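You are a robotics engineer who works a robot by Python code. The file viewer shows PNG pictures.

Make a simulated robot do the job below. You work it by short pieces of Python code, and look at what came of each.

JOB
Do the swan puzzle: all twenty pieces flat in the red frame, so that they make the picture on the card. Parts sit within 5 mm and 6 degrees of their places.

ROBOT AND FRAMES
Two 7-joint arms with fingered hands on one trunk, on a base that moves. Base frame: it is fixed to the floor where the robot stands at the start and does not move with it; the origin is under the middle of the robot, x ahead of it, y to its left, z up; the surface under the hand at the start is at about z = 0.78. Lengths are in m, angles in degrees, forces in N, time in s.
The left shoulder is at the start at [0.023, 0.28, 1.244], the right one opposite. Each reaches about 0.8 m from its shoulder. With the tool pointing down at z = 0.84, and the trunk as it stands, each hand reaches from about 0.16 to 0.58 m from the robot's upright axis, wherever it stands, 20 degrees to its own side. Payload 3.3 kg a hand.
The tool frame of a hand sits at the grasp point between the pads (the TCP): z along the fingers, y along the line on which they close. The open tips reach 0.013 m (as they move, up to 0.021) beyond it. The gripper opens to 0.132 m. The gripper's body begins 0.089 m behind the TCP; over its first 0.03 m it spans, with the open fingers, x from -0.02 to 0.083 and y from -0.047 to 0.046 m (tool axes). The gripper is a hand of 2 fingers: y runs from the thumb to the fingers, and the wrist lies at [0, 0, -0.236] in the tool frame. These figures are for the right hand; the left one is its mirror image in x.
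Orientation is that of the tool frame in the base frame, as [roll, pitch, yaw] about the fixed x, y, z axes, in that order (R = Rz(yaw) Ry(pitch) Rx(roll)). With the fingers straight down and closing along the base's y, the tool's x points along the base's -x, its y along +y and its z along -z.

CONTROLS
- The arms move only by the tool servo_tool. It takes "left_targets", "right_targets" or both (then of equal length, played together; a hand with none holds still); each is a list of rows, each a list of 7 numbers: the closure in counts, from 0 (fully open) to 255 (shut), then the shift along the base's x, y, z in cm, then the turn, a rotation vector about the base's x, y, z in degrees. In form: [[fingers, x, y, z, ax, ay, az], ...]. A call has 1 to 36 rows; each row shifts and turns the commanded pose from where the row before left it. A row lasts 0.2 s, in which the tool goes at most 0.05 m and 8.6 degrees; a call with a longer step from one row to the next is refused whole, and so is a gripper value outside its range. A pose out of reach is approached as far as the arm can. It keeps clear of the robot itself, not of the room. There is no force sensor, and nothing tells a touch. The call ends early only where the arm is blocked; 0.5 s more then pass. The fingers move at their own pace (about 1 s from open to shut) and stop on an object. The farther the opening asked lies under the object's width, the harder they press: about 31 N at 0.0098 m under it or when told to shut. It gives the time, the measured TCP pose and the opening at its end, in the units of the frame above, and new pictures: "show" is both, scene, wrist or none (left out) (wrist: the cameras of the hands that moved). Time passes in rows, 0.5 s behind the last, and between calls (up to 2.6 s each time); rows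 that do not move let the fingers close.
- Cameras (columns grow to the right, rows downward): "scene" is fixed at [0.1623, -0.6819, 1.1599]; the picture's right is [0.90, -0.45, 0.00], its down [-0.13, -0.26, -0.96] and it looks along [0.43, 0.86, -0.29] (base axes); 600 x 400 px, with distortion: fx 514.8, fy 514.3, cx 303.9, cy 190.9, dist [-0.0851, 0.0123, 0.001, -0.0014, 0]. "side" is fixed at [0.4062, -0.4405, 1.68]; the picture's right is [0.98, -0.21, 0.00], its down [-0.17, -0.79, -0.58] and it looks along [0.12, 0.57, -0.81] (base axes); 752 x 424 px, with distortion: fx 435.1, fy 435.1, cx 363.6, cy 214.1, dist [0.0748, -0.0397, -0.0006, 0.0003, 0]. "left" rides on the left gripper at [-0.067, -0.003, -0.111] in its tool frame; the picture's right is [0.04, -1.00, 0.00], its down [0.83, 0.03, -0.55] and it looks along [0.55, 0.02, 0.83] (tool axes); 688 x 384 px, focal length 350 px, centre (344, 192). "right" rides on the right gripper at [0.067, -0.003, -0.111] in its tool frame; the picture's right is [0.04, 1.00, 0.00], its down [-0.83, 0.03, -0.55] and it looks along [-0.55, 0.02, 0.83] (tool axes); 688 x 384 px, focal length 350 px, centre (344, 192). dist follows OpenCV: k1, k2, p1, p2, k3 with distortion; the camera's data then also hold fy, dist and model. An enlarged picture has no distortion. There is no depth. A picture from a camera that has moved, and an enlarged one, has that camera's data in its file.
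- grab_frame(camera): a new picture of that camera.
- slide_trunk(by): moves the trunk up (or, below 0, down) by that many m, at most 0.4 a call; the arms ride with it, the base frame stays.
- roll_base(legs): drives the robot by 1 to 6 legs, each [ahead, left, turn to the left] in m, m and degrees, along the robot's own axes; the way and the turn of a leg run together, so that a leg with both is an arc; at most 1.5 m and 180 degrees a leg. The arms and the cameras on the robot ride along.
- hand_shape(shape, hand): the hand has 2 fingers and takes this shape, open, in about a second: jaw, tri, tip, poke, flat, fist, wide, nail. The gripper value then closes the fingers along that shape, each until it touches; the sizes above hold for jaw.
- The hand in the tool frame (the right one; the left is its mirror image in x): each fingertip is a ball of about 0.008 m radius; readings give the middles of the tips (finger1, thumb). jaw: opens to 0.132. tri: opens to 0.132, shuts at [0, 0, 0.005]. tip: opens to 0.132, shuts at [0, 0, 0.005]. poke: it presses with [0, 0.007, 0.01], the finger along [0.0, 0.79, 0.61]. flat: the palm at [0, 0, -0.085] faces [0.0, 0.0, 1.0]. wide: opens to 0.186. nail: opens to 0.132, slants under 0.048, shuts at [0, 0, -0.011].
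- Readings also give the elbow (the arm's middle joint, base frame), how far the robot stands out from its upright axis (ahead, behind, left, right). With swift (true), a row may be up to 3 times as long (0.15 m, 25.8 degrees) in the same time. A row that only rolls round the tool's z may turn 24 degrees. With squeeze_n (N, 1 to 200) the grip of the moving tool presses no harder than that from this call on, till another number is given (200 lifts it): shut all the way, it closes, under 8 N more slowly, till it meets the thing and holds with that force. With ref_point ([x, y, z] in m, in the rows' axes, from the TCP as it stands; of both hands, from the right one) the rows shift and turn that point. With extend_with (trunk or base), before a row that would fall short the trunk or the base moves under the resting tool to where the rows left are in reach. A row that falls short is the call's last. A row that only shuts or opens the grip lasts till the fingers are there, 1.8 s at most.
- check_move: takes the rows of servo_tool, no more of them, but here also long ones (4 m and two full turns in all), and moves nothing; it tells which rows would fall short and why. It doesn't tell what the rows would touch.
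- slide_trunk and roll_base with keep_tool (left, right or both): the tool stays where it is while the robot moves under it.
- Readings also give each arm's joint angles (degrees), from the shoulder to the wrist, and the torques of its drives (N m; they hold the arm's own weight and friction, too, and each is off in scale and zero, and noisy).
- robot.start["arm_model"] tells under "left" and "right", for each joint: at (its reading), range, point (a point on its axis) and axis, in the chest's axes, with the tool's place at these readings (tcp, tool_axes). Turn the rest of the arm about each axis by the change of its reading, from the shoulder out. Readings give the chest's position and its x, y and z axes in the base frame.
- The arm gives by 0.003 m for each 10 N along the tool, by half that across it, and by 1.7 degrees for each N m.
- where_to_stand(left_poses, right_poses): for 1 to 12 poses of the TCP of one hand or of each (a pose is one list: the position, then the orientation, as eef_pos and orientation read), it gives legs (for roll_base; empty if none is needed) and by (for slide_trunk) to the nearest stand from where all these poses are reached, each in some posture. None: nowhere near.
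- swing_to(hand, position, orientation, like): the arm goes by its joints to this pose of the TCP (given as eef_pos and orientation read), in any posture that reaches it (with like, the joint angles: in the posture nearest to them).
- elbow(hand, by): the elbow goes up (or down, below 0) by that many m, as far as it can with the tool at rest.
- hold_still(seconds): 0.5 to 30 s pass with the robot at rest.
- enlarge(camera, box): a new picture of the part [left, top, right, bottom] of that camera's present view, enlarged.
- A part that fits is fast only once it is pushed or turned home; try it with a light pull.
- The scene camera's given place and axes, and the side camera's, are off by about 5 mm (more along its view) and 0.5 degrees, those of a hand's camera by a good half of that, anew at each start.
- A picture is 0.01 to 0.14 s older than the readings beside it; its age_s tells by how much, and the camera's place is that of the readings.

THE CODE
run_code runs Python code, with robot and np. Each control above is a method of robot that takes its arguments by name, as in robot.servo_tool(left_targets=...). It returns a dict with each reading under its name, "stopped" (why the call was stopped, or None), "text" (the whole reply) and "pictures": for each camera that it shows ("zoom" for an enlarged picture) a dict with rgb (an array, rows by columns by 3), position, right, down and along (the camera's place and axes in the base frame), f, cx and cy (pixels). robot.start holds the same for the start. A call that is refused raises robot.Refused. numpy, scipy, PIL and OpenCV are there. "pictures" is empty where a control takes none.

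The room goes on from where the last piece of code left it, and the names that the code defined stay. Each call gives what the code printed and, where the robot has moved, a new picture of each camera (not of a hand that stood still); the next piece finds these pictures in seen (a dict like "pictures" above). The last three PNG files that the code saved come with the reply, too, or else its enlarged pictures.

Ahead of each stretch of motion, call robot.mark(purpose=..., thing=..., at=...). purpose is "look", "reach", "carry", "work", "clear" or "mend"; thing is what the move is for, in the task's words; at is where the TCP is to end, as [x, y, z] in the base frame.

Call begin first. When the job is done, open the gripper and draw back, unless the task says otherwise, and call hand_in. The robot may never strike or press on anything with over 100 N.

Request:
begin()

```text
The code runs in /workdir/runs/start0.
time_s: 0.0
left_eef_pos: [0.2992, 0.1768, 1.0694]
left_orientation: [-180.0, -0.1, 180.0]
left_grip_width: 0.1319
left_shape: jaw
left_fingertips: [[-0.0001, 0.0747, 0.005], [-0.0005, -0.0754, 0.0046]]
left_joint angles: [120.0, 25.7, -91.7, 125.0, -83.6, 27.7, -79.5]
left_joint torques: [14.62, 0.32, 5.04, -2.96, 0.1, 0.0, -0.04]
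left_elbow: [0.2624, 0.3807, 1.3772]
right_eef_pos: [0.3424, -0.0486, 1.0632]
right_orientation: [-179.9, -0.2, 179.9]
right_grip_width: 0.132
right_shape: jaw
right_fingertips: [[0.0001, 0.0736, 0.0054], [0.0001, -0.0739, 0.0052]]
right_joint angles: [117.6, -0.4, -94.7, 92.6, -83.7, 26.3, 93.4]
right_joint torques: [10.88, 1.85, 5.11, -3.04, -0.01, 0.07, -0.08]
right_elbow: [0.2821, -0.2481, 1.3738]
trunk travel left (down, up): [-0.525, 0.236]
robot x, y, heading: [0.0006, -0.0003, 0.0]
stands out: [0.39, 0.28, 0.437, 0.332]
chest position: [0.0059, 0.0011, 1.243]
chest axes: [[0.9998, 0.0, -0.0183], [0.0, 1.0, -0.0008], [0.0183, 0.0008, 0.9998]]
at 0 s; pictures: scene, right, left, side
```

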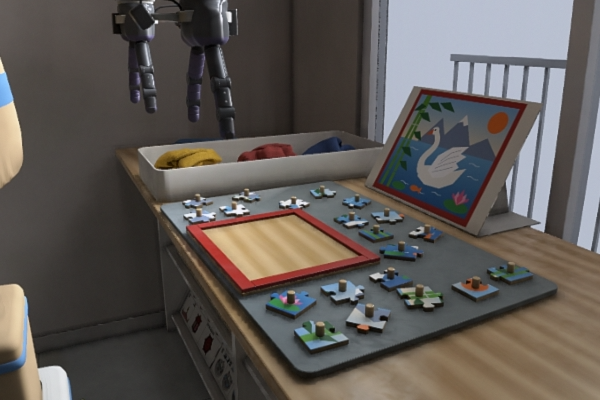

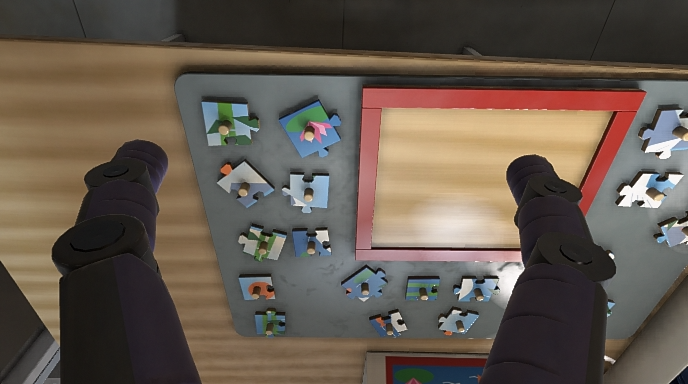

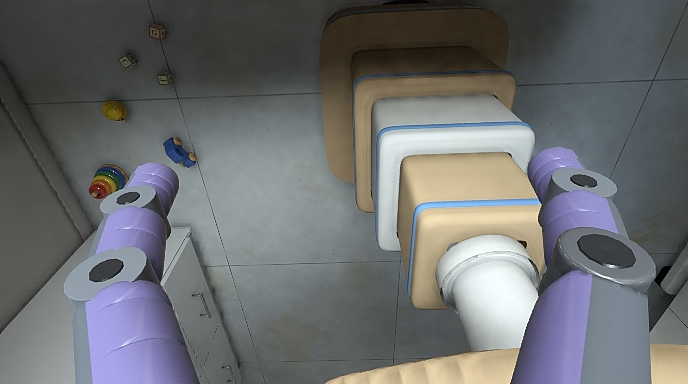

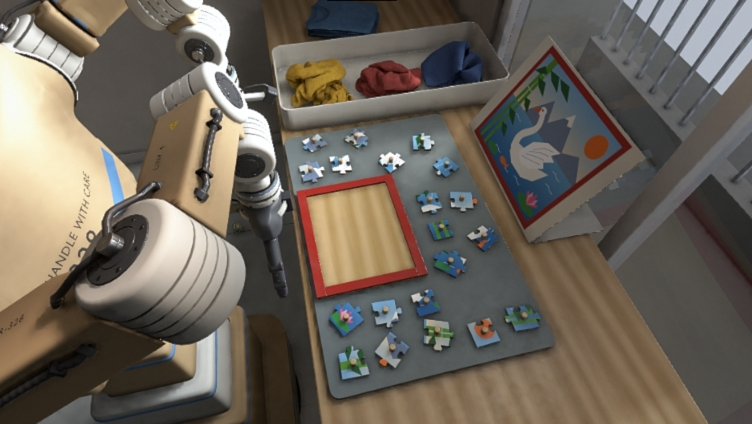

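```python
import numpy as np, cv2, os
from PIL import Image
print(robot.start.keys())
for k,v in robot.start['pictures'].items():
    print(k, {a:(b if a!='rgb' else b.shape) for a,b in v.items()})
print(robot.start['arm_model'])
r=robot.enlarge(camera='scene', box=[360,75,560,245])
print(r.keys()); print(r['text'])
print({a:(b if a!='rgb' else b.shape) for a,b in r['pictures']['zoom'].items()})
card_scene=r['pictures']['zoom']
r=robot.enlarge(camera='side', box=[460,30,660,245])
card_side=r['pictures']['zoom']
print({a:(b if a!='rgb' else b.shape) for a,b in r['pictures']['zoom'].items()})
```

```text
dict_keys(['stopped', 'text', 'time_s', 'left_eef_pos', 'left_orientation', 'left_grip_width', 'left_shape', 'left_fingertips', 'left_joint angles', 'left_joint torques', 'left_elbow', 'right_eef_pos', 'right_orientation', 'right_grip_width', 'right_shape', 'right_fingertips', 'right_joint angles', 'right_joint torques', 'right_elbow', 'trunk travel left (down, up)', 'robot x, y, heading', 'stands out', 'chest position', 'chest axes', 'pictures', 'arm_model'])
scene {'position': array([ 0.1623, -0.6819,  1.1599]), 'right': array([ 0.8954, -0.4454,  0.    ]), 'down': array([-0.1271, -0.2555, -0.9584]), 'along': array([ 0.4268,  0.8581, -0.2854]), 'f': 514.8, 'cx': 303.9, 'cy': 190.9, 'fy': 514.3, 'dist': array([-0.0851,  0.0123,  0.001 , -0.0014,  0.    ]), 'model': 'radial', 'age_s': 0.102, 'rgb': (400, 600, 3)}
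right {'position': array([ 0.2773, -0.0532,  1.1751]), 'right': array([-4.120e-02,  9.992e-01,  4.000e-04]), 'down': array([0.8331, 0.0341, 0.552 ]), 'along': array([ 0.5516,  0.0231, -0.8338]), 'f': 350.4, 'cx': 344.0, 'cy': 192.0, 'age_s': 0.033, 'rgb': (384, 688, 3)}
left {'position': array([0.3656, 0.173 , 1.1813]), 'right': array([-4.110e-02, -9.992e-01,  1.000e-04]), 'down': array([-0.8318,  0.0343,  0.554 ]), 'along': array([-0.5536,  0.0227, -0.8325]), 'f': 350.4, 'cx': 344.0, 'cy': 192.0, 'age_s': 0.03, 'rgb': (384, 688, 3)}
side {'position': array([ 0.4062, -0.4405,  1.68  ]), 'right': array([ 0.9781, -0.2081,  0.    ]), 'down': array([-0.1691, -0.7946, -0.5832]), 'along': array([ 0.1214,  0.5704, -0.8124]), 'f': 435.1, 'cx': 363.6, 'cy': 214.1, 'fy': 435.1, 'dist': array([ 0.0748, -0.0397, -0.0006,  0.0003,  0.    ]), 'model': 'radial', 'age_s': 0.109, 'rgb': (424, 752, 3)}
{'left': {'at': [120.03, 25.72, -91.66, 125.02, -83.57, 27.7, -79.49], 'range': [[-66.0, 170.0], [-23.0, 147.0], [-147.0, 147.0], [2.0, 144.0], [-84.0, 84.0], [-115.0, 115.0], [-172.0, 172.0]], 'point': [[0.0154, 0.2132, 0.0011], [0.0154, 0.2793, 0.0011], [0.0834, 0.3171, 0.0408], [0.2531, 0.38, 0.1388], [0.2522, 0.1801, 0.1321], [0.2858, 0.1742, 0.0701], [0.287, 0.1743, 0.0151]], 'axis': [[0.0, -1.0, -0.0008], [-0.5037, -0.0007, 0.8639], [-0.7783, -0.4337, -0.4541], [0.4926, 0.0269, -0.8699], [-0.8609, 0.1617, -0.4825], [0.182, 0.9833, 0.0047], [-0.0206, -0.001, 0.9998]], 'slides': [False, False, False, False, False, False, False], 'tcp': [0.2907, 0.1744, -0.1662], 'tool_axes': [[-0.9998, -0.0004, -0.0206], [-0.0004, 1.0, 0.001], [0.0206, 0.001, -0.9998]]}, 'right': {'at': [117.58, -0.42, -94.75, 92.65, -83.74, 26.34, 93.41], 'range': [[-66.0, 170.0], [-23.0, 147.0], [-147.0, 147.0], [2.0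, 144.0], [-84.0, 84.0], [-115.0, 115.0], [-172.0, 172.0]], 'point': [[0.0154, -0.2151, 0.0007], [0.0154, -0.2812, 0.0007], [0.0927, -0.2806, 0.0414], [0.274, -0.2509, 0.1343], [0.2973, -0.0524, 0.1281], [0.3299, -0.0505, 0.0654], [0.3311, -0.0504, 0.0104]], 'axis': [[0.0, -1.0, -0.0008], [0.4663, 0.0007, -0.8847], [0.8846, 0.007, 0.4662], [-0.4652, 0.0821, 0.8814], [0.8852, 0.053, 0.4622], [-0.0595, 0.9982, -0.0006], [0.0208, 0.0007, -0.9998]], 'slides': [False, False, False, False, False, False, False], 'tcp': [0.3349, -0.0503, -0.1709], 'tool_axes': [[-0.9998, -0.0001, -0.0208], [-0.0001, 1.0, 0.0007], [0.0208, 0.0007, -0.9998]]}}
dict_keys(['stopped', 'text', '2.26 times; it has an f, cx and cy of its own', 'pictures'])
2.26 times; it has an f, cx and cy of its own
{'position': array([ 0.1623, -0.6819,  1.1599]), 'right': array([ 0.8954, -0.4454,  0.    ]), 'down': array([-0.1271, -0.2555, -0.9584]), 'along': array([ 0.4268,  0.8581, -0.2854]), 'f': 1165.9, 'cx': -62.1, 'cy': 270.5, 'age_s': 0.102, 'rgb': (396, 600, 3)}
{'position': array([ 0.4062, -0.4405,  1.68  ]), 'right': array([ 0.9781, -0.2081,  0.    ]), 'down': array([-0.1691, -0.7946, -0.5832]), 'along': array([ 0.1214,  0.5704, -0.8124]), 'f': 863.0, 'cx': 5.0, 'cy': 359.4, 'age_s': 0.109, 'rgb': (421, 752, 3)}
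at 0 s; pictures: 002_zoom.png, 003_zoom.png
```

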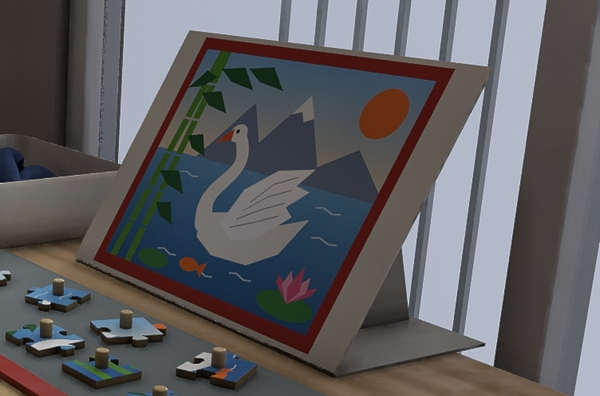

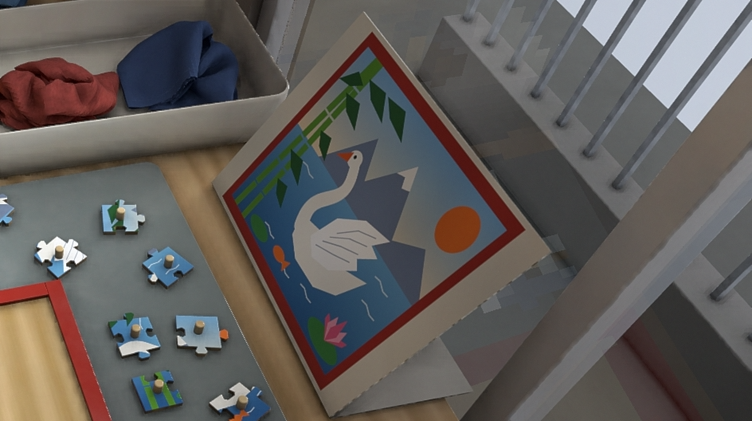

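```python
import pickle
def proj(c,P):
    P=np.asarray(P,float); d=P-c['position']
    x=d@c['right']; y=d@c['down']; z=d@c['along']
    xn=x/z; yn=y/z
    if 'dist' in c:
        k1,k2,p1,p2,k3=c['dist']; r2=xn*xn+yn*yn
        s=1+k1*r2+k2*r2*r2+k3*r2**3
        xn,yn=xn*s+2*p1*xn*yn+p2*(r2+2*xn*xn), yn*s+p1*(r2+2*yn*yn)+2*p2*xn*yn
    return np.stack([c['f']*xn+c['cx'], c.get('fy',c['f'])*yn+c['cy']],-1)
def ray(c,uv):
    uv=np.asarray(uv,float)
    xn=(uv[...,0]-c['cx'])/c['f']; yn=(uv[...,1]-c['cy'])/c.get('fy',c['f'])
    if 'dist' in c:
        pts=cv2.undistortPoints(np.stack([xn,yn],-1).reshape(-1,1,2),np.eye(3),np.array(c['dist'])).reshape(xn.shape+(2,))
        xn,yn=pts[...,0],pts[...,1]
    d=xn[...,None]*c['right']+yn[...,None]*c['down']+c['along']
    return d/np.linalg.norm(d,axis=-1,keepdims=True)
def hit(c,uv,z):
    d=ray(c,uv); t=(z-c['position'][2])/d[...,2]
    return c['position']+t[...,None]*d
def tri(obs):
    A=np.zeros((3,3));b=np.zeros(3)
    for c,uv in obs:
        d=ray(c,uv);M=np.eye(3)-np.outer(d,d);A+=M;b+=M@c['position']
    P=np.linalg.solve(A,b)
    return P,[np.round(proj(c,P)-uv,2) for c,uv in obs]
def zoom(cam,box):
    return robot.enlarge(camera=cam,box=[int(b) for b in box])['pictures']['zoom']
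def tiles(cam,x0,y0,x1,y1,w,h,ov=0.15):
    nx=int(np.ceil((x1-x0-w)/(w*(1-ov))))+1; ny=int(np.ceil((y1-y0-h)/(h*(1-ov))))+1
    out=[]
    for yy in np.linspace(y0,y1-h,max(ny,1)):
        for xx in np.linspace(x0,x1-w,max(nx,1)):
            out.append(zoom(cam,[xx,yy,xx+w,yy+h]))
    return out
def ortho(cs,z,xr,yr,res):
    # top view: up = +x, right = -y
    xs=np.arange(xr[1],xr[0],-res); ys=np.arange(yr[1],yr[0],-res)
    X,Y=np.meshgrid(xs,ys,indexing='ij'); P=np.stack([X,Y,np.full_like(X,z)],-1)
    acc=np.zeros(X.shape+(3,));W=np.zeros(X.shape)
    for c in cs:
        uv=proj(c,P).astype(np.float32);h,w=c['rgb'].shape[:2]
        wt=np.clip(np.minimum(np.minimum(uv[...,0],w-1-uv[...,0]),np.minimum(uv[...,1],h-1-uv[...,1])),0,None)**2
        wt*= (c['rgb'].sum(-1)>0).mean()>0
        im=cv2.remap(c['rgb'],uv[...,0],uv[...,1],cv2.INTER_CUBIC)
        acc+=im*wt[...,None];W+=wt
    return (acc/np.maximum(W,1e-9)[...,None]).astype(np.uint8)
def save(im,n): Image.fromarray(im).save(n)
side0=tiles('side',275,110,565,405,125,70)
print(len(side0),side0[0]['f'])
right0=tiles('right',165,60,688,345,114,64)
print(len(right0),right0[0]['f'])
scene0=tiles('scene',150,170,570,385,100,66)
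print(len(scene0))
S=robot.start['pictures']
for a,b,c in [((298,191),(187,226),(645,91)),((391,175),(301,208),None),((427,275),(381,257),(356,250)),((317,298),(243,289),(363,88))]:
    o=[(S['side'],a),(S['scene'],b)]+([(S['right'],c)] if c else [])
    print(tri(o))
save(ortho(side0,0.79,(0.28,0.80),(-0.32,0.45),0.0006),'o_side.png')
save(ortho(right0,0.79,(0.28,0.80),(-0.32,0.45),0.0006),'o_right.png')
```

```text
15 2624.0
36 2102.2
20
(array([0.38386317, 0.28248695, 0.79881859]), [array([-1.13,  1.09]), array([1.24, 0.66]), array([3.88, 1.96])])
(array([0.63640454, 0.28744461, 0.79927232]), [array([0.3 , 0.11]), array([-0.38, -0.05])])
(array([ 0.638256  , -0.01862502,  0.79762909]), [array([-1.78,  1.13]), array([-0.54,  2.53]), array([1.29, 5.68])])
(array([ 0.38967062, -0.02601994,  0.80385667]), [array([-0.65,  1.17]), array([ 1.21, -0.65]), array([2.07, 0.07])])
at 0 s; pictures: o_side.png, o_right.png
```

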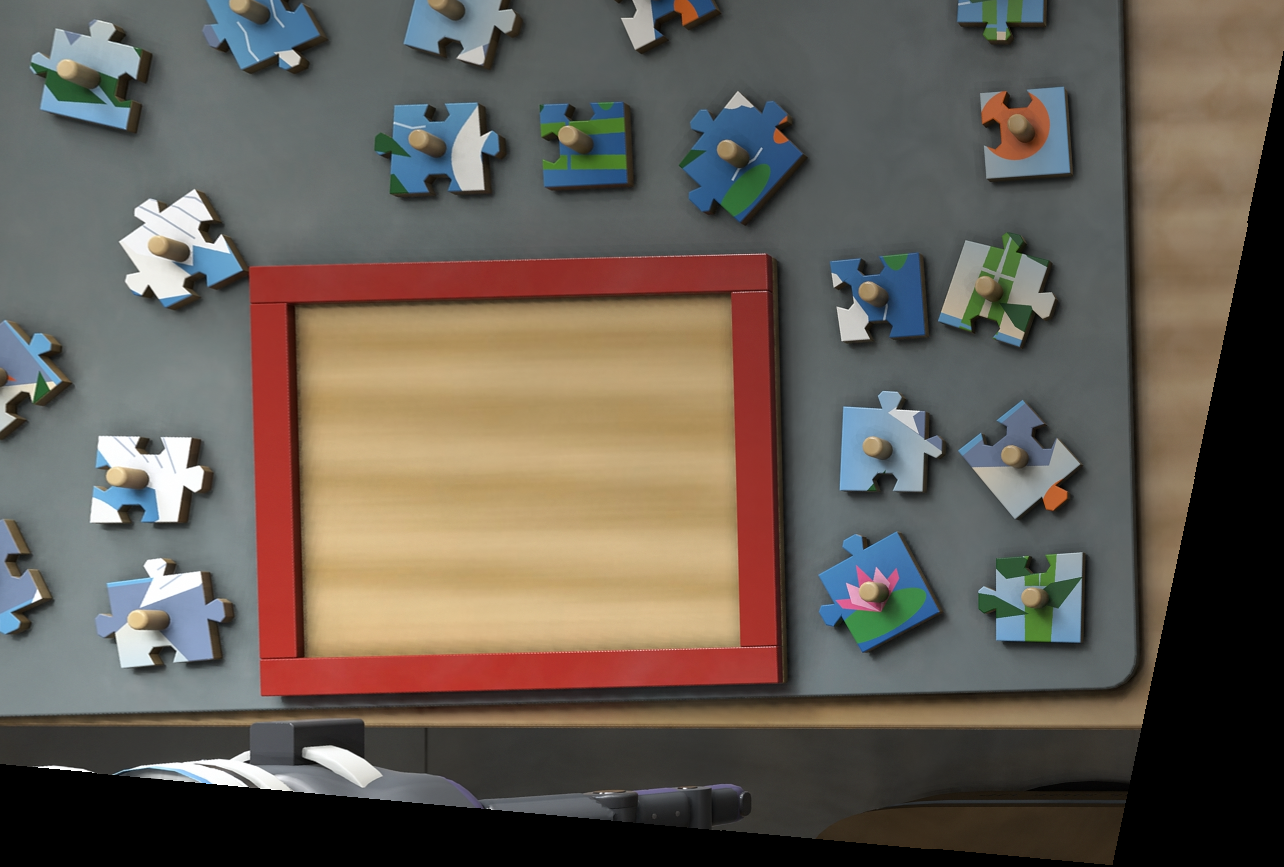

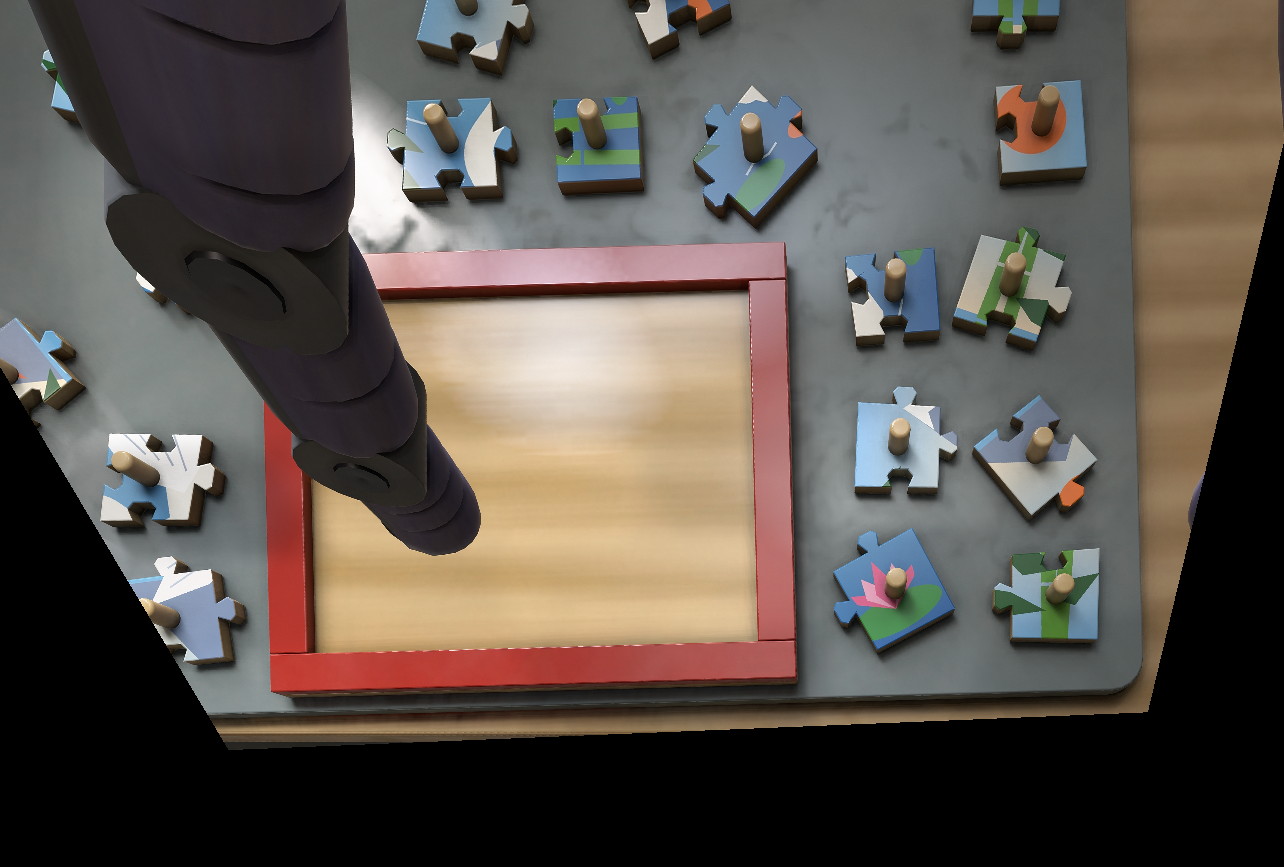

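```python
save(ortho(side0,0.795,(0.35,0.90),(-0.28,0.55),0.0005),'o_side.png')
# card
cz=card_scene
src=np.float32([[205,36],[455,69],[306,353],[97,261]])
dst=np.float32([[0,0],[1240,0],[1240,1032],[0,1032]])
H=cv2.getPerspectiveTransform(src,dst)
ct=tiles('scene',365,80,545,240,100,66)
print(len(ct))
card=np.zeros((1032,1240,3));W=np.zeros((1032,1240))
u,v=np.meshgrid(np.arange(1240),np.arange(1032))
p=cv2.perspectiveTransform(np.stack([u,v],-1).astype(np.float32).reshape(-1,1,2),np.linalg.inv(H)).reshape(1032,1240,2)
P=cz['position']+ray(cz,p)
for c in ct:
    uv=proj(c,P).astype(np.float32);h,w=c['rgb'].shape[:2]
    wt=np.clip(np.minimum(np.minimum(uv[...,0],w-1-uv[...,0]),np.minimum(uv[...,1],h-1-uv[...,1])),0,None)**2
    card+=cv2.remap(c['rgb'],uv[...,0],uv[...,1],cv2.INTER_CUBIC)*wt[...,None];W+=wt
card=np.clip(card/np.maximum(W,1e-9)[...,None]*1.7,0,255).astype(np.uint8)
save(card,'card.png')
```

```text
6
at 0 s; pictures: o_side.png, card.png
```

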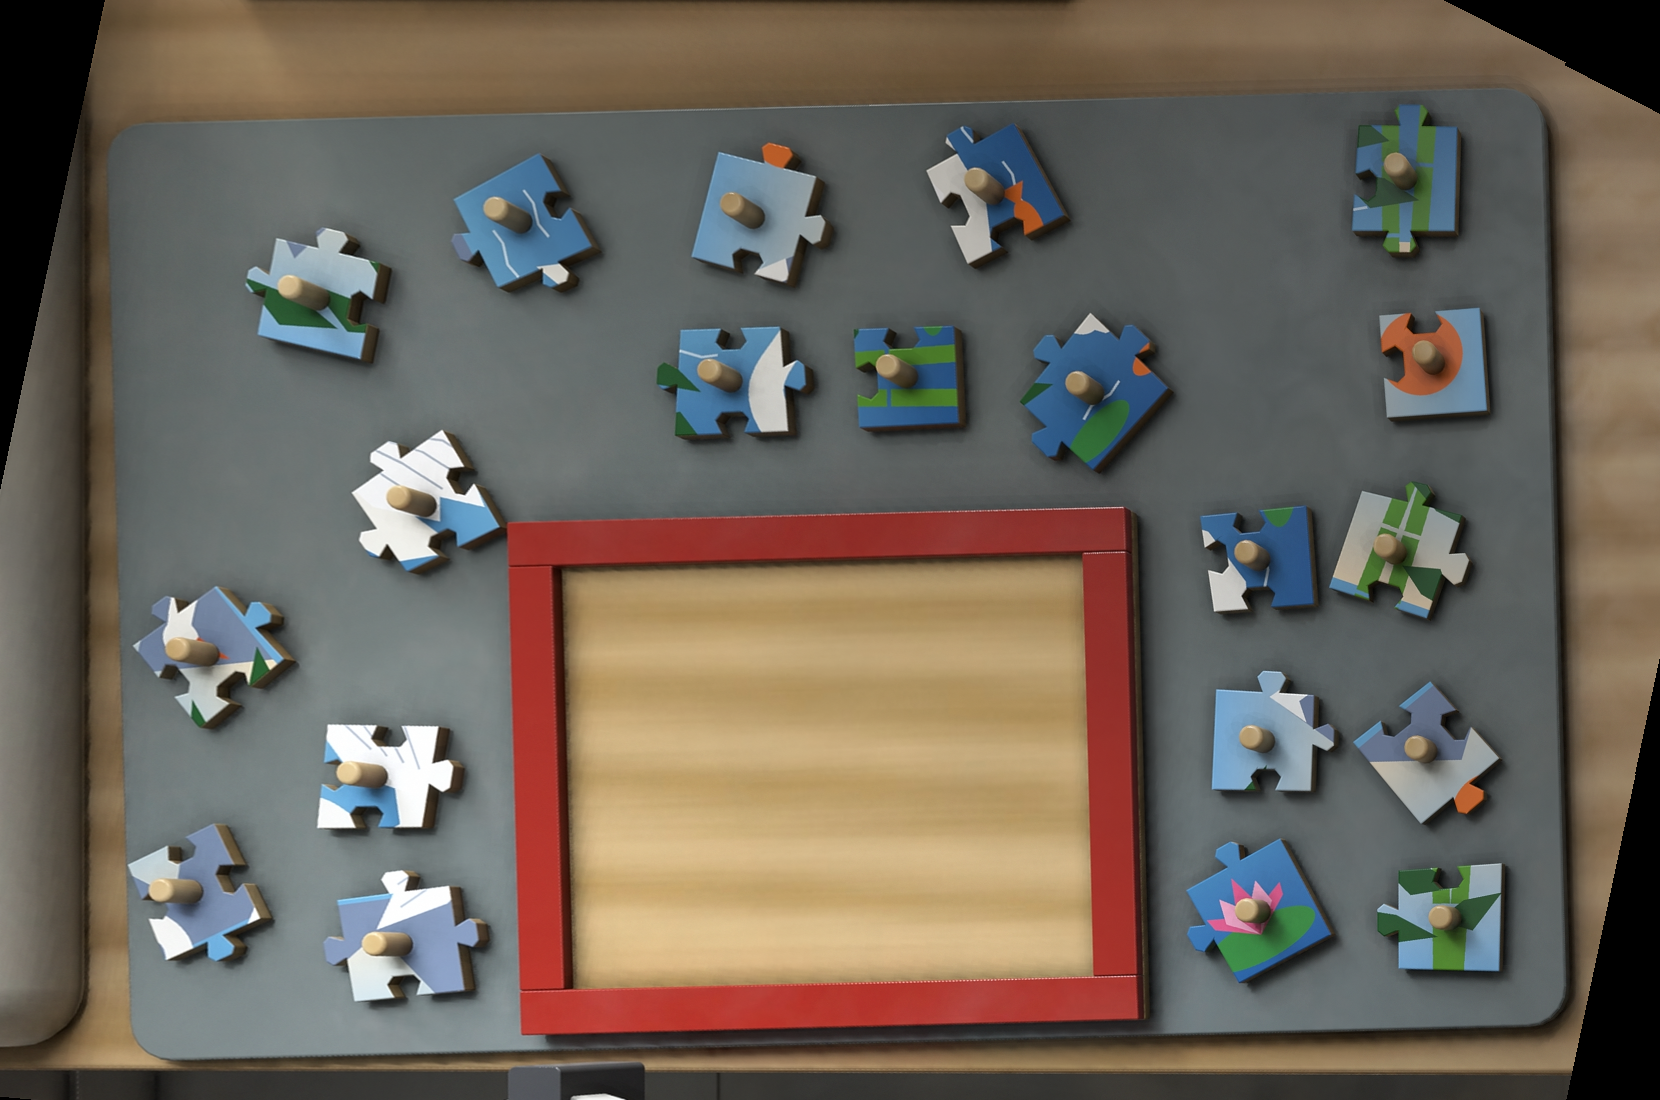

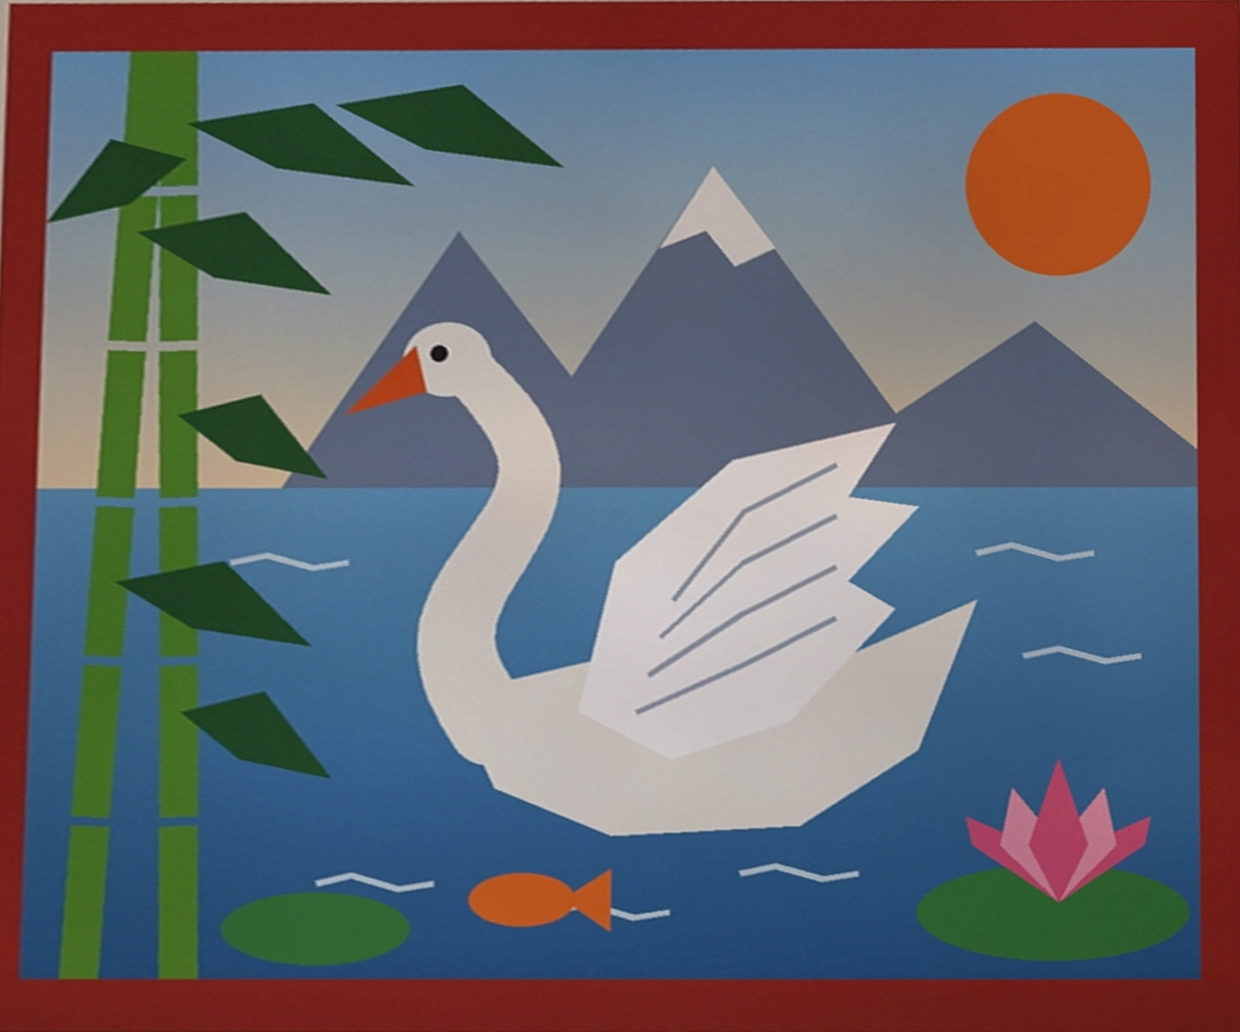

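```python
px={'A':(325,298,0,1),'B':(525,222,2,4),'C':(757,215,0,3),'D':(1000,193,3,2),'E':(1405,180,2,0),'F':(733,382,2,1),'G':(907,377,3,0),'H':(1095,392,3,1),'I':(1433,362,0,4),'J':(427,502,2,3),'K':(212,657,1,1),'L':(382,777,2,2),'M':(197,893,1,2),'N':(403,943,1,3),'O':(1260,558,3,3),'P':(1395,553,1,0),'Q':(1265,738,0,2),'R':(1427,752,1,4),'S':(1260,910,3,4),'T':(1450,918,0,0)}
pos0={k:np.array([0.9-v[1]*0.0005,0.55-v[0]*0.0005]) for k,v in px.items()}
cell={k:v[2:] for k,v in px.items()}
for k in 'EDCBAIST':
    p=[*pos0[k],0.815]
    for h in ['left','right']:
        r=robot.where_to_stand(**{h+'_poses':[p+[180,0,180]]})
        print(k,np.round(p,3),h,r['text'].replace('\n',' | '))
z1=zoom('scene',[280,305,380,371]); z2=zoom('scene',[215,255,315,321])
save(np.vstack([z1['rgb'],z2['rgb']]),'a.png')
```

```text
E [ 0.81  -0.152  0.815] left legs: [[0.15, -0.15, 0.0], [0.0, 0.0, -60.0]] | by: -0.1
E [ 0.81  -0.152  0.815] right legs: [[0.15, 0.0, 0.0], [0.0, 0.0, 60.0]] | by: 0.0
D [0.804 0.05  0.815] left legs: [[0.15, 0.0, 0.0], [0.0, 0.0, -60.0]] | by: 0.0
D [0.804 0.05  0.815] right legs: [[0.15, 0.0, 0.0], [0.0, 0.0, 60.0]] | by: -0.1
C [0.792 0.172 0.815] left legs: [[0.15, 0.0, 0.0], [0.0, 0.0, -60.0]] | by: 0.0
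C [0.792 0.172 0.815] right legs: [[0.15, 0.075, 0.0], [0.0, 0.0, 60.0]] | by: -0.1
B [0.789 0.288 0.815] left legs: [[0.15, 0.075, 0.0], [0.0, 0.0, -60.0]] | by: 0.0
B [0.789 0.288 0.815] right legs: [[0.15, 0.15, 0.0], [0.0, 0.0, 60.0]] | by: -0.2
A [0.751 0.388 0.815] left legs: [[0.15, 0.075, 0.0], [0.0, 0.0, -30.0]] | by: -0.1
A [0.751 0.388 0.815] right legs: [[0.15, 0.225, 0.0], [0.0, 0.0, 60.0]] | by: -0.1
I [ 0.719 -0.166  0.815] left legs: [[0.15, -0.225, 0.0], [0.0, 0.0, -30.0]] | by: -0.1
I [ 0.719 -0.166  0.815] right legs: [[0.15, 0.075, 0.0], [0.0, 0.0, 30.0]] | by: 0.0
S [ 0.445 -0.08   0.815] left legs: [[0.075, -0.15, 0.0]] | by: 0.0
S [ 0.445 -0.08   0.815] right legs: [[0.075, 0.0, 0.0]] | by: 0.0
T [ 0.441 -0.175  0.815] left legs: [[0.15, -0.225, 0.0]] | by: 0.0
T [ 0.441 -0.175  0.815] right legs: [] | by: -0.1
at 0 s; pictures: scene, side, a.png
```

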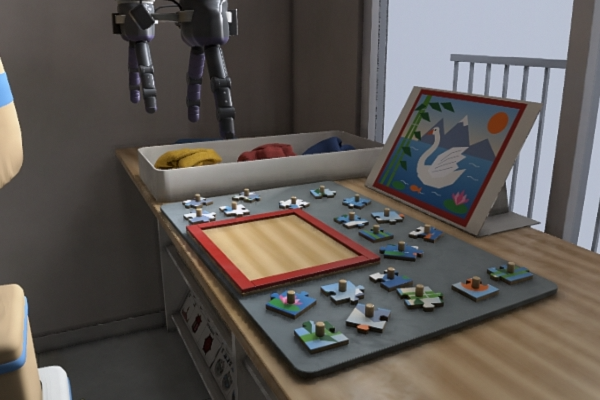

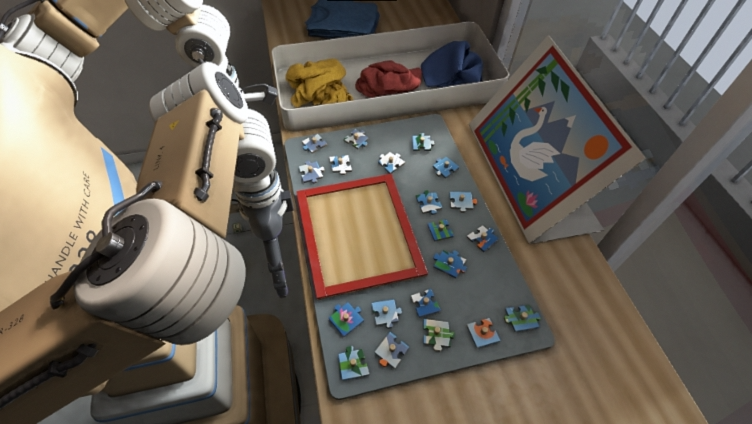

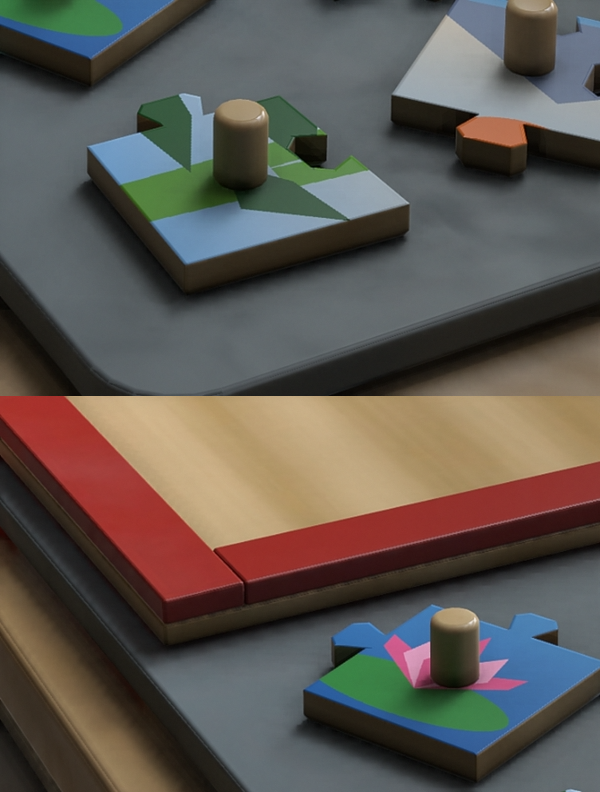

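```python
z1=zoom('side',[80,260,380,424]); z2=zoom('scene',[0,200,300,400]); z3=zoom('right',[60,0,688,100])
def br(im,g=0.6): return (255*(im/255.)**g).astype(np.uint8)
save(br(z1['rgb']),'a.png');save(br(z2['rgb']),'b.png');save(br(z3['rgb']),'c.png')
for n,uv in [('base fl',(285,318)),('base f',(295,400))]:
    for z in (0.0,0.1,0.2,0.3): print(n,z,hit(S['side'],uv,z).round(3))
for uv in [(300,48),(600,62),(100,40)]:
    print(hit(S['right'],uv,0.78).round(3))
print(robot.check_move(right_targets=[[0,46.8,-10,-24.8,0,0,0]])['text'])
print(robot.check_move(right_targets=[[0,26.8,-10,-24.8,0,0,0]])['text'])
print(robot.check_move(right_targets=[[0,36.8,-15,-24.8,0,0,0]])['text'])
```

```text
base fl 0.0 [0.239 0.3   0.   ]
base fl 0.1 [0.249 0.256 0.1  ]
base fl 0.2 [0.259 0.212 0.2  ]
base fl 0.3 [0.269 0.168 0.3  ]
base f 0.0 [ 0.244 -0.016  0.   ]
base f 0.1 [ 0.254 -0.041  0.1  ]
base f 0.2 [ 0.263 -0.066  0.2  ]
base f 0.3 [ 0.273 -0.092  0.3  ]
[ 0.357 -0.097  0.78 ]
[0.358 0.229 0.78 ]
[ 0.358 -0.306  0.78 ]
right hand would fall short: row 1 (row 1: the arm would meet the robot's body; short by 0.362 m and 0.0 degrees; no clear posture reaches the last pose from here; it does with the base 0.3 m ahead and 0.0 to the left and the trunk moved by -0.15; with extend_with the robot looks for a place from which the rows are in reach)
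right fingertips at the last pose, as now bent (base frame): [[0.81, -0.076, 0.812], [0.81, -0.224, 0.812]]
right hand would fall short: row 1 (row 1: joint 3 at its end (1 is at the shoulder); short by 0.136 m and 0.0 degrees; no clear posture reaches the last pose from here; it does with the base 0.1 m ahead and 0.0 to the left and the trunk moved by -0.15; with extend_with the robot looks for a place from which the rows are in reach)
right fingertips at the last pose, as now bent (base frame): [[0.61, -0.076, 0.812], [0.61, -0.224, 0.812]]
right hand would fall short: row 1 (row 1: joint 3 at its end (1 is at the shoulder); short by 0.243 m and 0.0 degrees; no clear posture reaches the last pose from here; it does with the base 0.2 m ahead and 0.0 to the left and the trunk moved by -0.15; with extend_with the robot looks for a place from which the rows are in reach)
right fingertips at the last pose, as now bent (base frame): [[0.71, -0.126, 0.812], [0.71, -0.274, 0.812]]
at 0 s; pictures: scene, side, a.png, b.png, c.png
```

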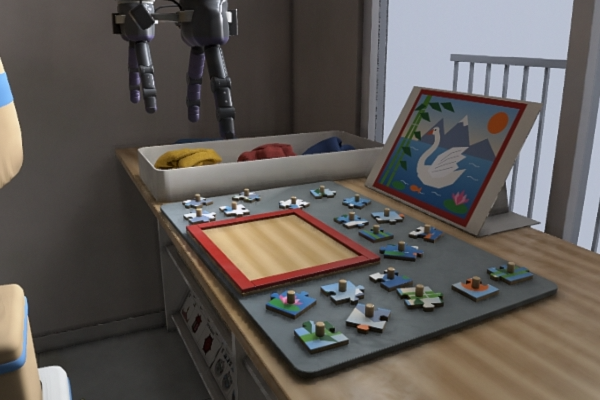

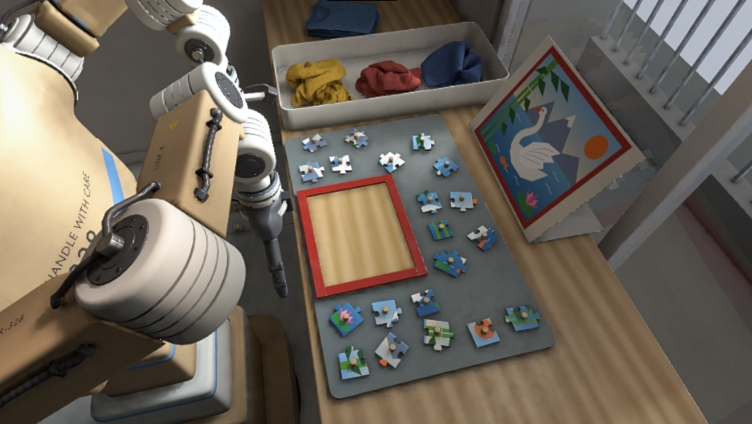

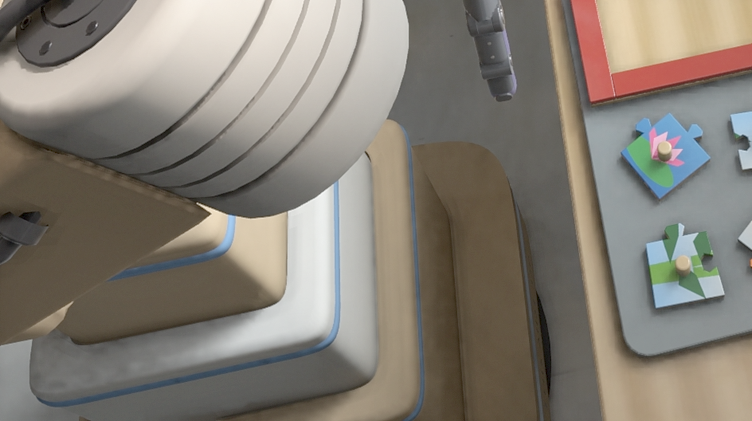

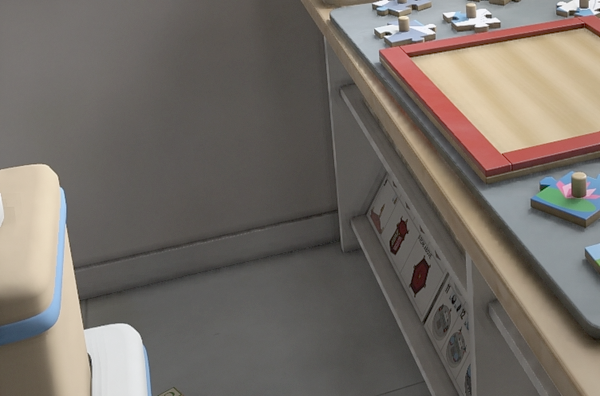

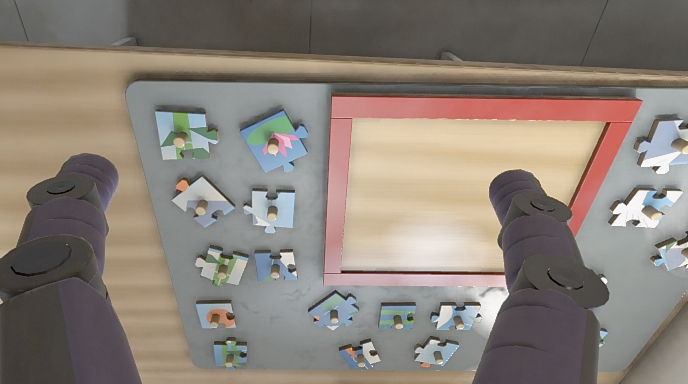

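```python
print('divider foot scene',hit(z2,(343,250),0).round(3))
print('divider feet right',hit(z3,(135,38),0).round(3),hit(z3,(443,53),0).round(3))
L0=S['left']
for n,uv,z in [('cab top corner',(190,228),0.6),('cab foot',(240,362),0),('car',(180,152),0.02),('block',(165,77),0.02),('ball',(114,110),0.03),('base FL',(322,30),0.2),('base FR',(508,12),0.2),('base BL',(325,175),0.2),('wall',(0,62),0),('wall',(90,238),0)]:
    print(n,hit(L0,uv,z).round(3))
za=zoom('left',[300,0,560,330]); 
zb=zoom('right',[100,0,260,90]); zc=zoom('right',[420,10,580,100]); zd=zoom('scene',[140,210,320,400])
save(br(za['rgb']),'a.png');save(np.vstack([br(zb['rgb']),br(zc['rgb'])]),'b.png');save(br(zd['rgb'],0.5),'c.png')
```

```text
divider foot scene [0.486 1.238 0.   ]
divider feet right [ 0.491 -0.543  0.   ] [0.495 0.338 0.   ]
cab top corner [-0.1    0.522  0.6  ]
cab foot [-1.614  0.877  0.   ]
car [-0.204  0.804  0.02 ]
block [0.068 0.77  0.02 ]
ball [-0.032  0.975  0.03 ]
base FL [0.216 0.236 0.2  ]
base FR [ 0.238 -0.233  0.2  ]
base BL [-0.218  0.259  0.2  ]
wall [0.133 1.301 0.   ]
wall [-0.619  1.341  0.   ]
at 0 s; pictures: a.png, b.png, c.png
```

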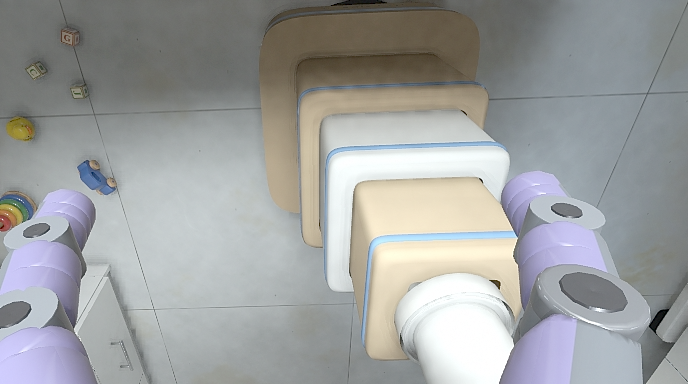

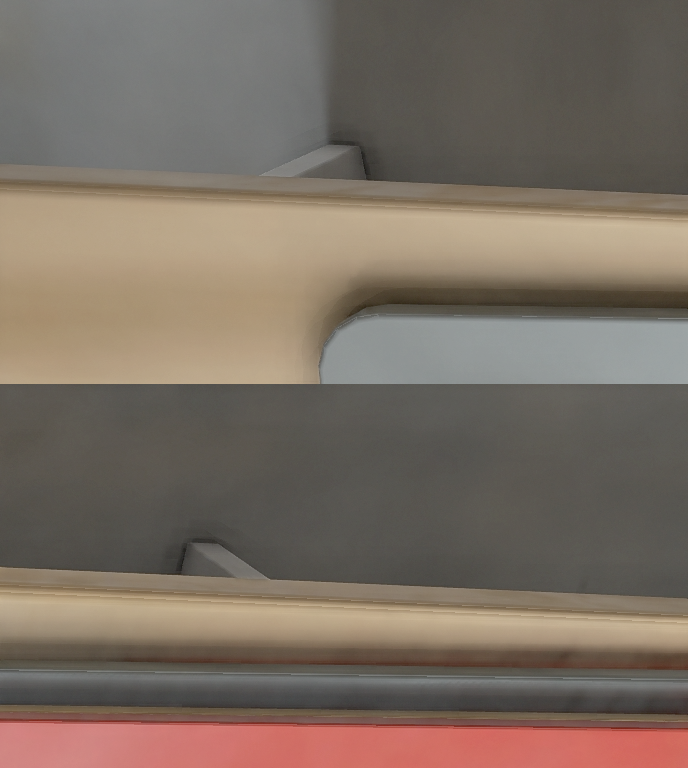

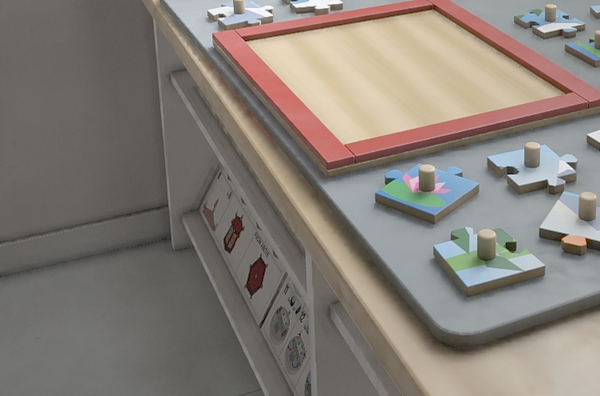

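```python
for n,uv in [('top FL',(414,208)),('white FL',(378,136)),('low FL',(356,84)),('base FL',(326,26))]:
    d=ray(L0,uv);p=L0['position'];t=-(p[0]-p[1])/(d[0]-d[1]);print(n,(p+t*d).round(3))
for n,uv in [('white FR',(527,130)),('low FR',(514,78)),('base FR',(505,13))]:
    d=ray(L0,uv);p=L0['position'];t=-(p[0]+p[1])/(d[0]+d[1]);print(n,(p+t*d).round(3))
print('bin',tri([(S['side'],(286,112)),(S['scene'],(158,170))]))
print('card',tri([(card_side,(330,416)),(card_scene,(335,376))]),tri([(card_side,(213,188)),(card_scene,(77,258))]),tri([(card_side,(551,251)),(card_scene,(490,67))]))
from scipy.spatial.transform import Rotation as Rot
from scipy.optimize import least_squares
AM=robot.start['arm_model']
def rodr(a,t):
    K=np.array([[0,-a[2],a[1]],[a[2],0,-a[0]],[-a[1],a[0],0]]);return np.eye(3)+np.sin(t)*K+(1-np.cos(t))*K@K
class Arm:
    def __init__(s,m):
        s.at=np.radians(m['at']);s.rg=np.radians(m['range']);s.pt=np.array(m['point']);s.ax=np.array(m['axis']);s.ax/=np.linalg.norm(s.ax,axis=1)[:,None]
        s.tcp=np.array(m['tcp']);s.R=np.array(m['tool_axes']).T
    def fk(s,q):
        R=np.eye(3);t=np.zeros(3);P=[];A=[]
        for i in range(7):
            P.append(R@s.pt[i]+t);A.append(R@s.ax[i])
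            Ri=rodr(s.ax[i],q[i]-s.at[i]);t=t+R@(s.pt[i]-Ri@s.pt[i]);R=R@Ri
        return R@s.tcp+t,R@s.R,np.array(P),np.array(A)
    def ikv(s,p,q0,mg=np.radians(4),it=60):
        # position + tool straight down, yaw free
        q=q0.copy()
        for _ in range(it):
            x,R,P,A=s.fk(q)
            e=np.r_[p-x,0.3*np.cross(R[:,2],[0,0,-1])[:2]]
            if np.linalg.norm(e)<3e-4: break
            J=np.vstack([np.cross(A,x-P).T,0.3*A.T[:2]])
            for _2 in range(3):
                dq=J.T@np.linalg.solve(J@J.T+1e-4*np.eye(5),e)
                bad=((q<=s.rg[:,0]+mg+1e-6)&(dq<0))|((q>=s.rg[:,1]-mg-1e-6)&(dq>0))
                if not bad.any():break
                J[:,bad]=0
            dq*=min(1,0.3/np.abs(dq).max());q=np.clip(q+dq,s.rg[:,0]+mg,s.rg[:,1]-mg)
        return q,np.linalg.norm(e)
arm={h:Arm(AM[h]) for h in AM}
a=arm['right']
print(a.fk(a.at)[:2])
# reach map in chest frame
for dz in (-0.43,-0.33,-0.23,-0.13):
    print('tcp z rel chest',dz)
    for x in np.arange(0.55,-0.31,-0.05):
        row=''
        for y in np.arange(0.2,-0.85,-0.05):
            q,e=a.ikv(np.array([x,y,dz]),a.at,it=40)
            row+= '#' if e<1e-3 else '.'
        print('%5.2f'%x,row)
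```

```text
top FL [0.093 0.093 0.815]
white FL [0.128 0.128 0.667]
low FL [0.158 0.158 0.483]
base FL [0.225 0.225 0.201]
white FR [ 0.119 -0.119  0.644]
low FR [ 0.155 -0.155  0.479]
base FR [ 0.233 -0.233  0.182]
bin (array([0.38401425, 0.52627931, 0.8585644 ]), [array([-2.65, -0.69]), array([3.09, 0.75])])
card (array([0.91639158, 0.03091436, 0.77099533]), [array([-1.43, -0.69]), array([2.2 , 0.27])]) (array([0.91057939, 0.44161723, 0.77617667]), [array([-2.15, -0.79]), array([2.85, 0.44])]) (array([1.06502279, 0.02936318, 1.03828468]), [array([-3.36, -1.31]), array([ 4.07, -0.08])])
(array([ 0.3349, -0.0503, -0.1709]), array([[-9.998e-01, -1.000e-04,  2.080e-02],
       [-1.000e-04,  1.000e+00,  7.000e-04],
       [-2.080e-02,  7.000e-04, -9.998e-01]]))
tcp z rel chest -0.43
 0.55 .....................
 0.50 ........#####........
 0.45 ......#########......
 0.40 .....############....
 0.35 ....##############...
 0.30 ....###############..
 0.25 ....################.
 0.20 ....################.
 0.15 .....####..#########.
 0.10 ......##.....########
 0.05 .............########
-0.00 .............#######.
-0.05 .............#######.
-0.10 ................####.
-0.15 .....................
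-0.20 .....................
-0.25 .....................
-0.30 .....................
tcp z rel chest -0.33
 0.55 .....................
 0.50 ......########.......
 0.45 .....###########.....
 0.40 ....#############....
 0.35 ....##############...
 0.30 ....###############..
 0.25 ....###########..##..
 0.20 ....###........##..#.
 0.15 .....#........####.#.
 0.10 ..............#######
 0.05 ...............######
-0.00 ...............###.##
-0.05 ................####.
-0.10 ...................#.
-0.15 .....................
-0.20 .....................
-0.25 .....................
-0.30 .....................
tcp z rel chest -0.23
 0.55 .....................
 0.50 .......######........
 0.45 .....##########......
 0.40 ....############.....
 0.35 ....###########......
 0.30 ....##########.......
 0.25 ....#####...#........
 0.20 ....###..............
 0.15 ....##...............
 0.10 .....#...............
 0.05 .....................
-0.00 ................####.
-0.05 .................#.##
-0.10 ....................#
-0.15 .....................
-0.20 .....................
-0.25 .....................
-0.30 .....................
tcp z rel chest -0.13
 0.55 .....................
 0.50 .....................
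 0.45 .....########........
 0.40 .....########........
 0.35 ....#########........
 0.30 ....#########........
 0.25 ...#########.........
 0.20 ...#####.............
 0.15 ...####..............
 0.10 ...###...............
 0.05 ...###...............
-0.00 ....##...............
-0.05 ....##...............
-0.10 .....#...............
-0.15 .....................
-0.20 .....................
-0.25 .....................
-0.30 .....................
at 0 s; pictures: none, as the robot has not moved
```

```python
def crop(cs,c,z,half=0.045,res=0.0002): return ortho(cs,z,(c[0]-half,c[0]+half),(c[1]-half,c[1]+half),res)[:int(2*half/res),:int(2*half/res)]
ims=[crop(right0,pos0[k]+[0.002,-0.008],0.795) for k in 'STQROP']
save(np.vstack([np.hstack(ims[:3]),np.hstack(ims[3:])]),'a.png')
ims=[crop(side0,pos0[k],0.795) for k in 'STQROP']
save(np.vstack([np.hstack(ims[:3]),np.hstack(ims[3:])]),'b.png')
src2=np.float32([[52,52],[1195,47],[1201,979],[19,978]])
cardr=cv2.warpPerspective(card,cv2.getPerspectiveTransform(src2,np.float32([[0,0],[1300,0],[1300,1040],[0,1040]])),(1300,1040))
g=cardr.copy()
for i in range(1,5): cv2.line(g,(260*i,0),(260*i,1040),(255,255,255),1)
for i in range(1,4): cv2.line(g,(0,260*i),(1300,260*i),(255,255,255),1)
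save(g,'c.png')
```

```text
at 0 s; pictures: a.png, b.png, c.png
```

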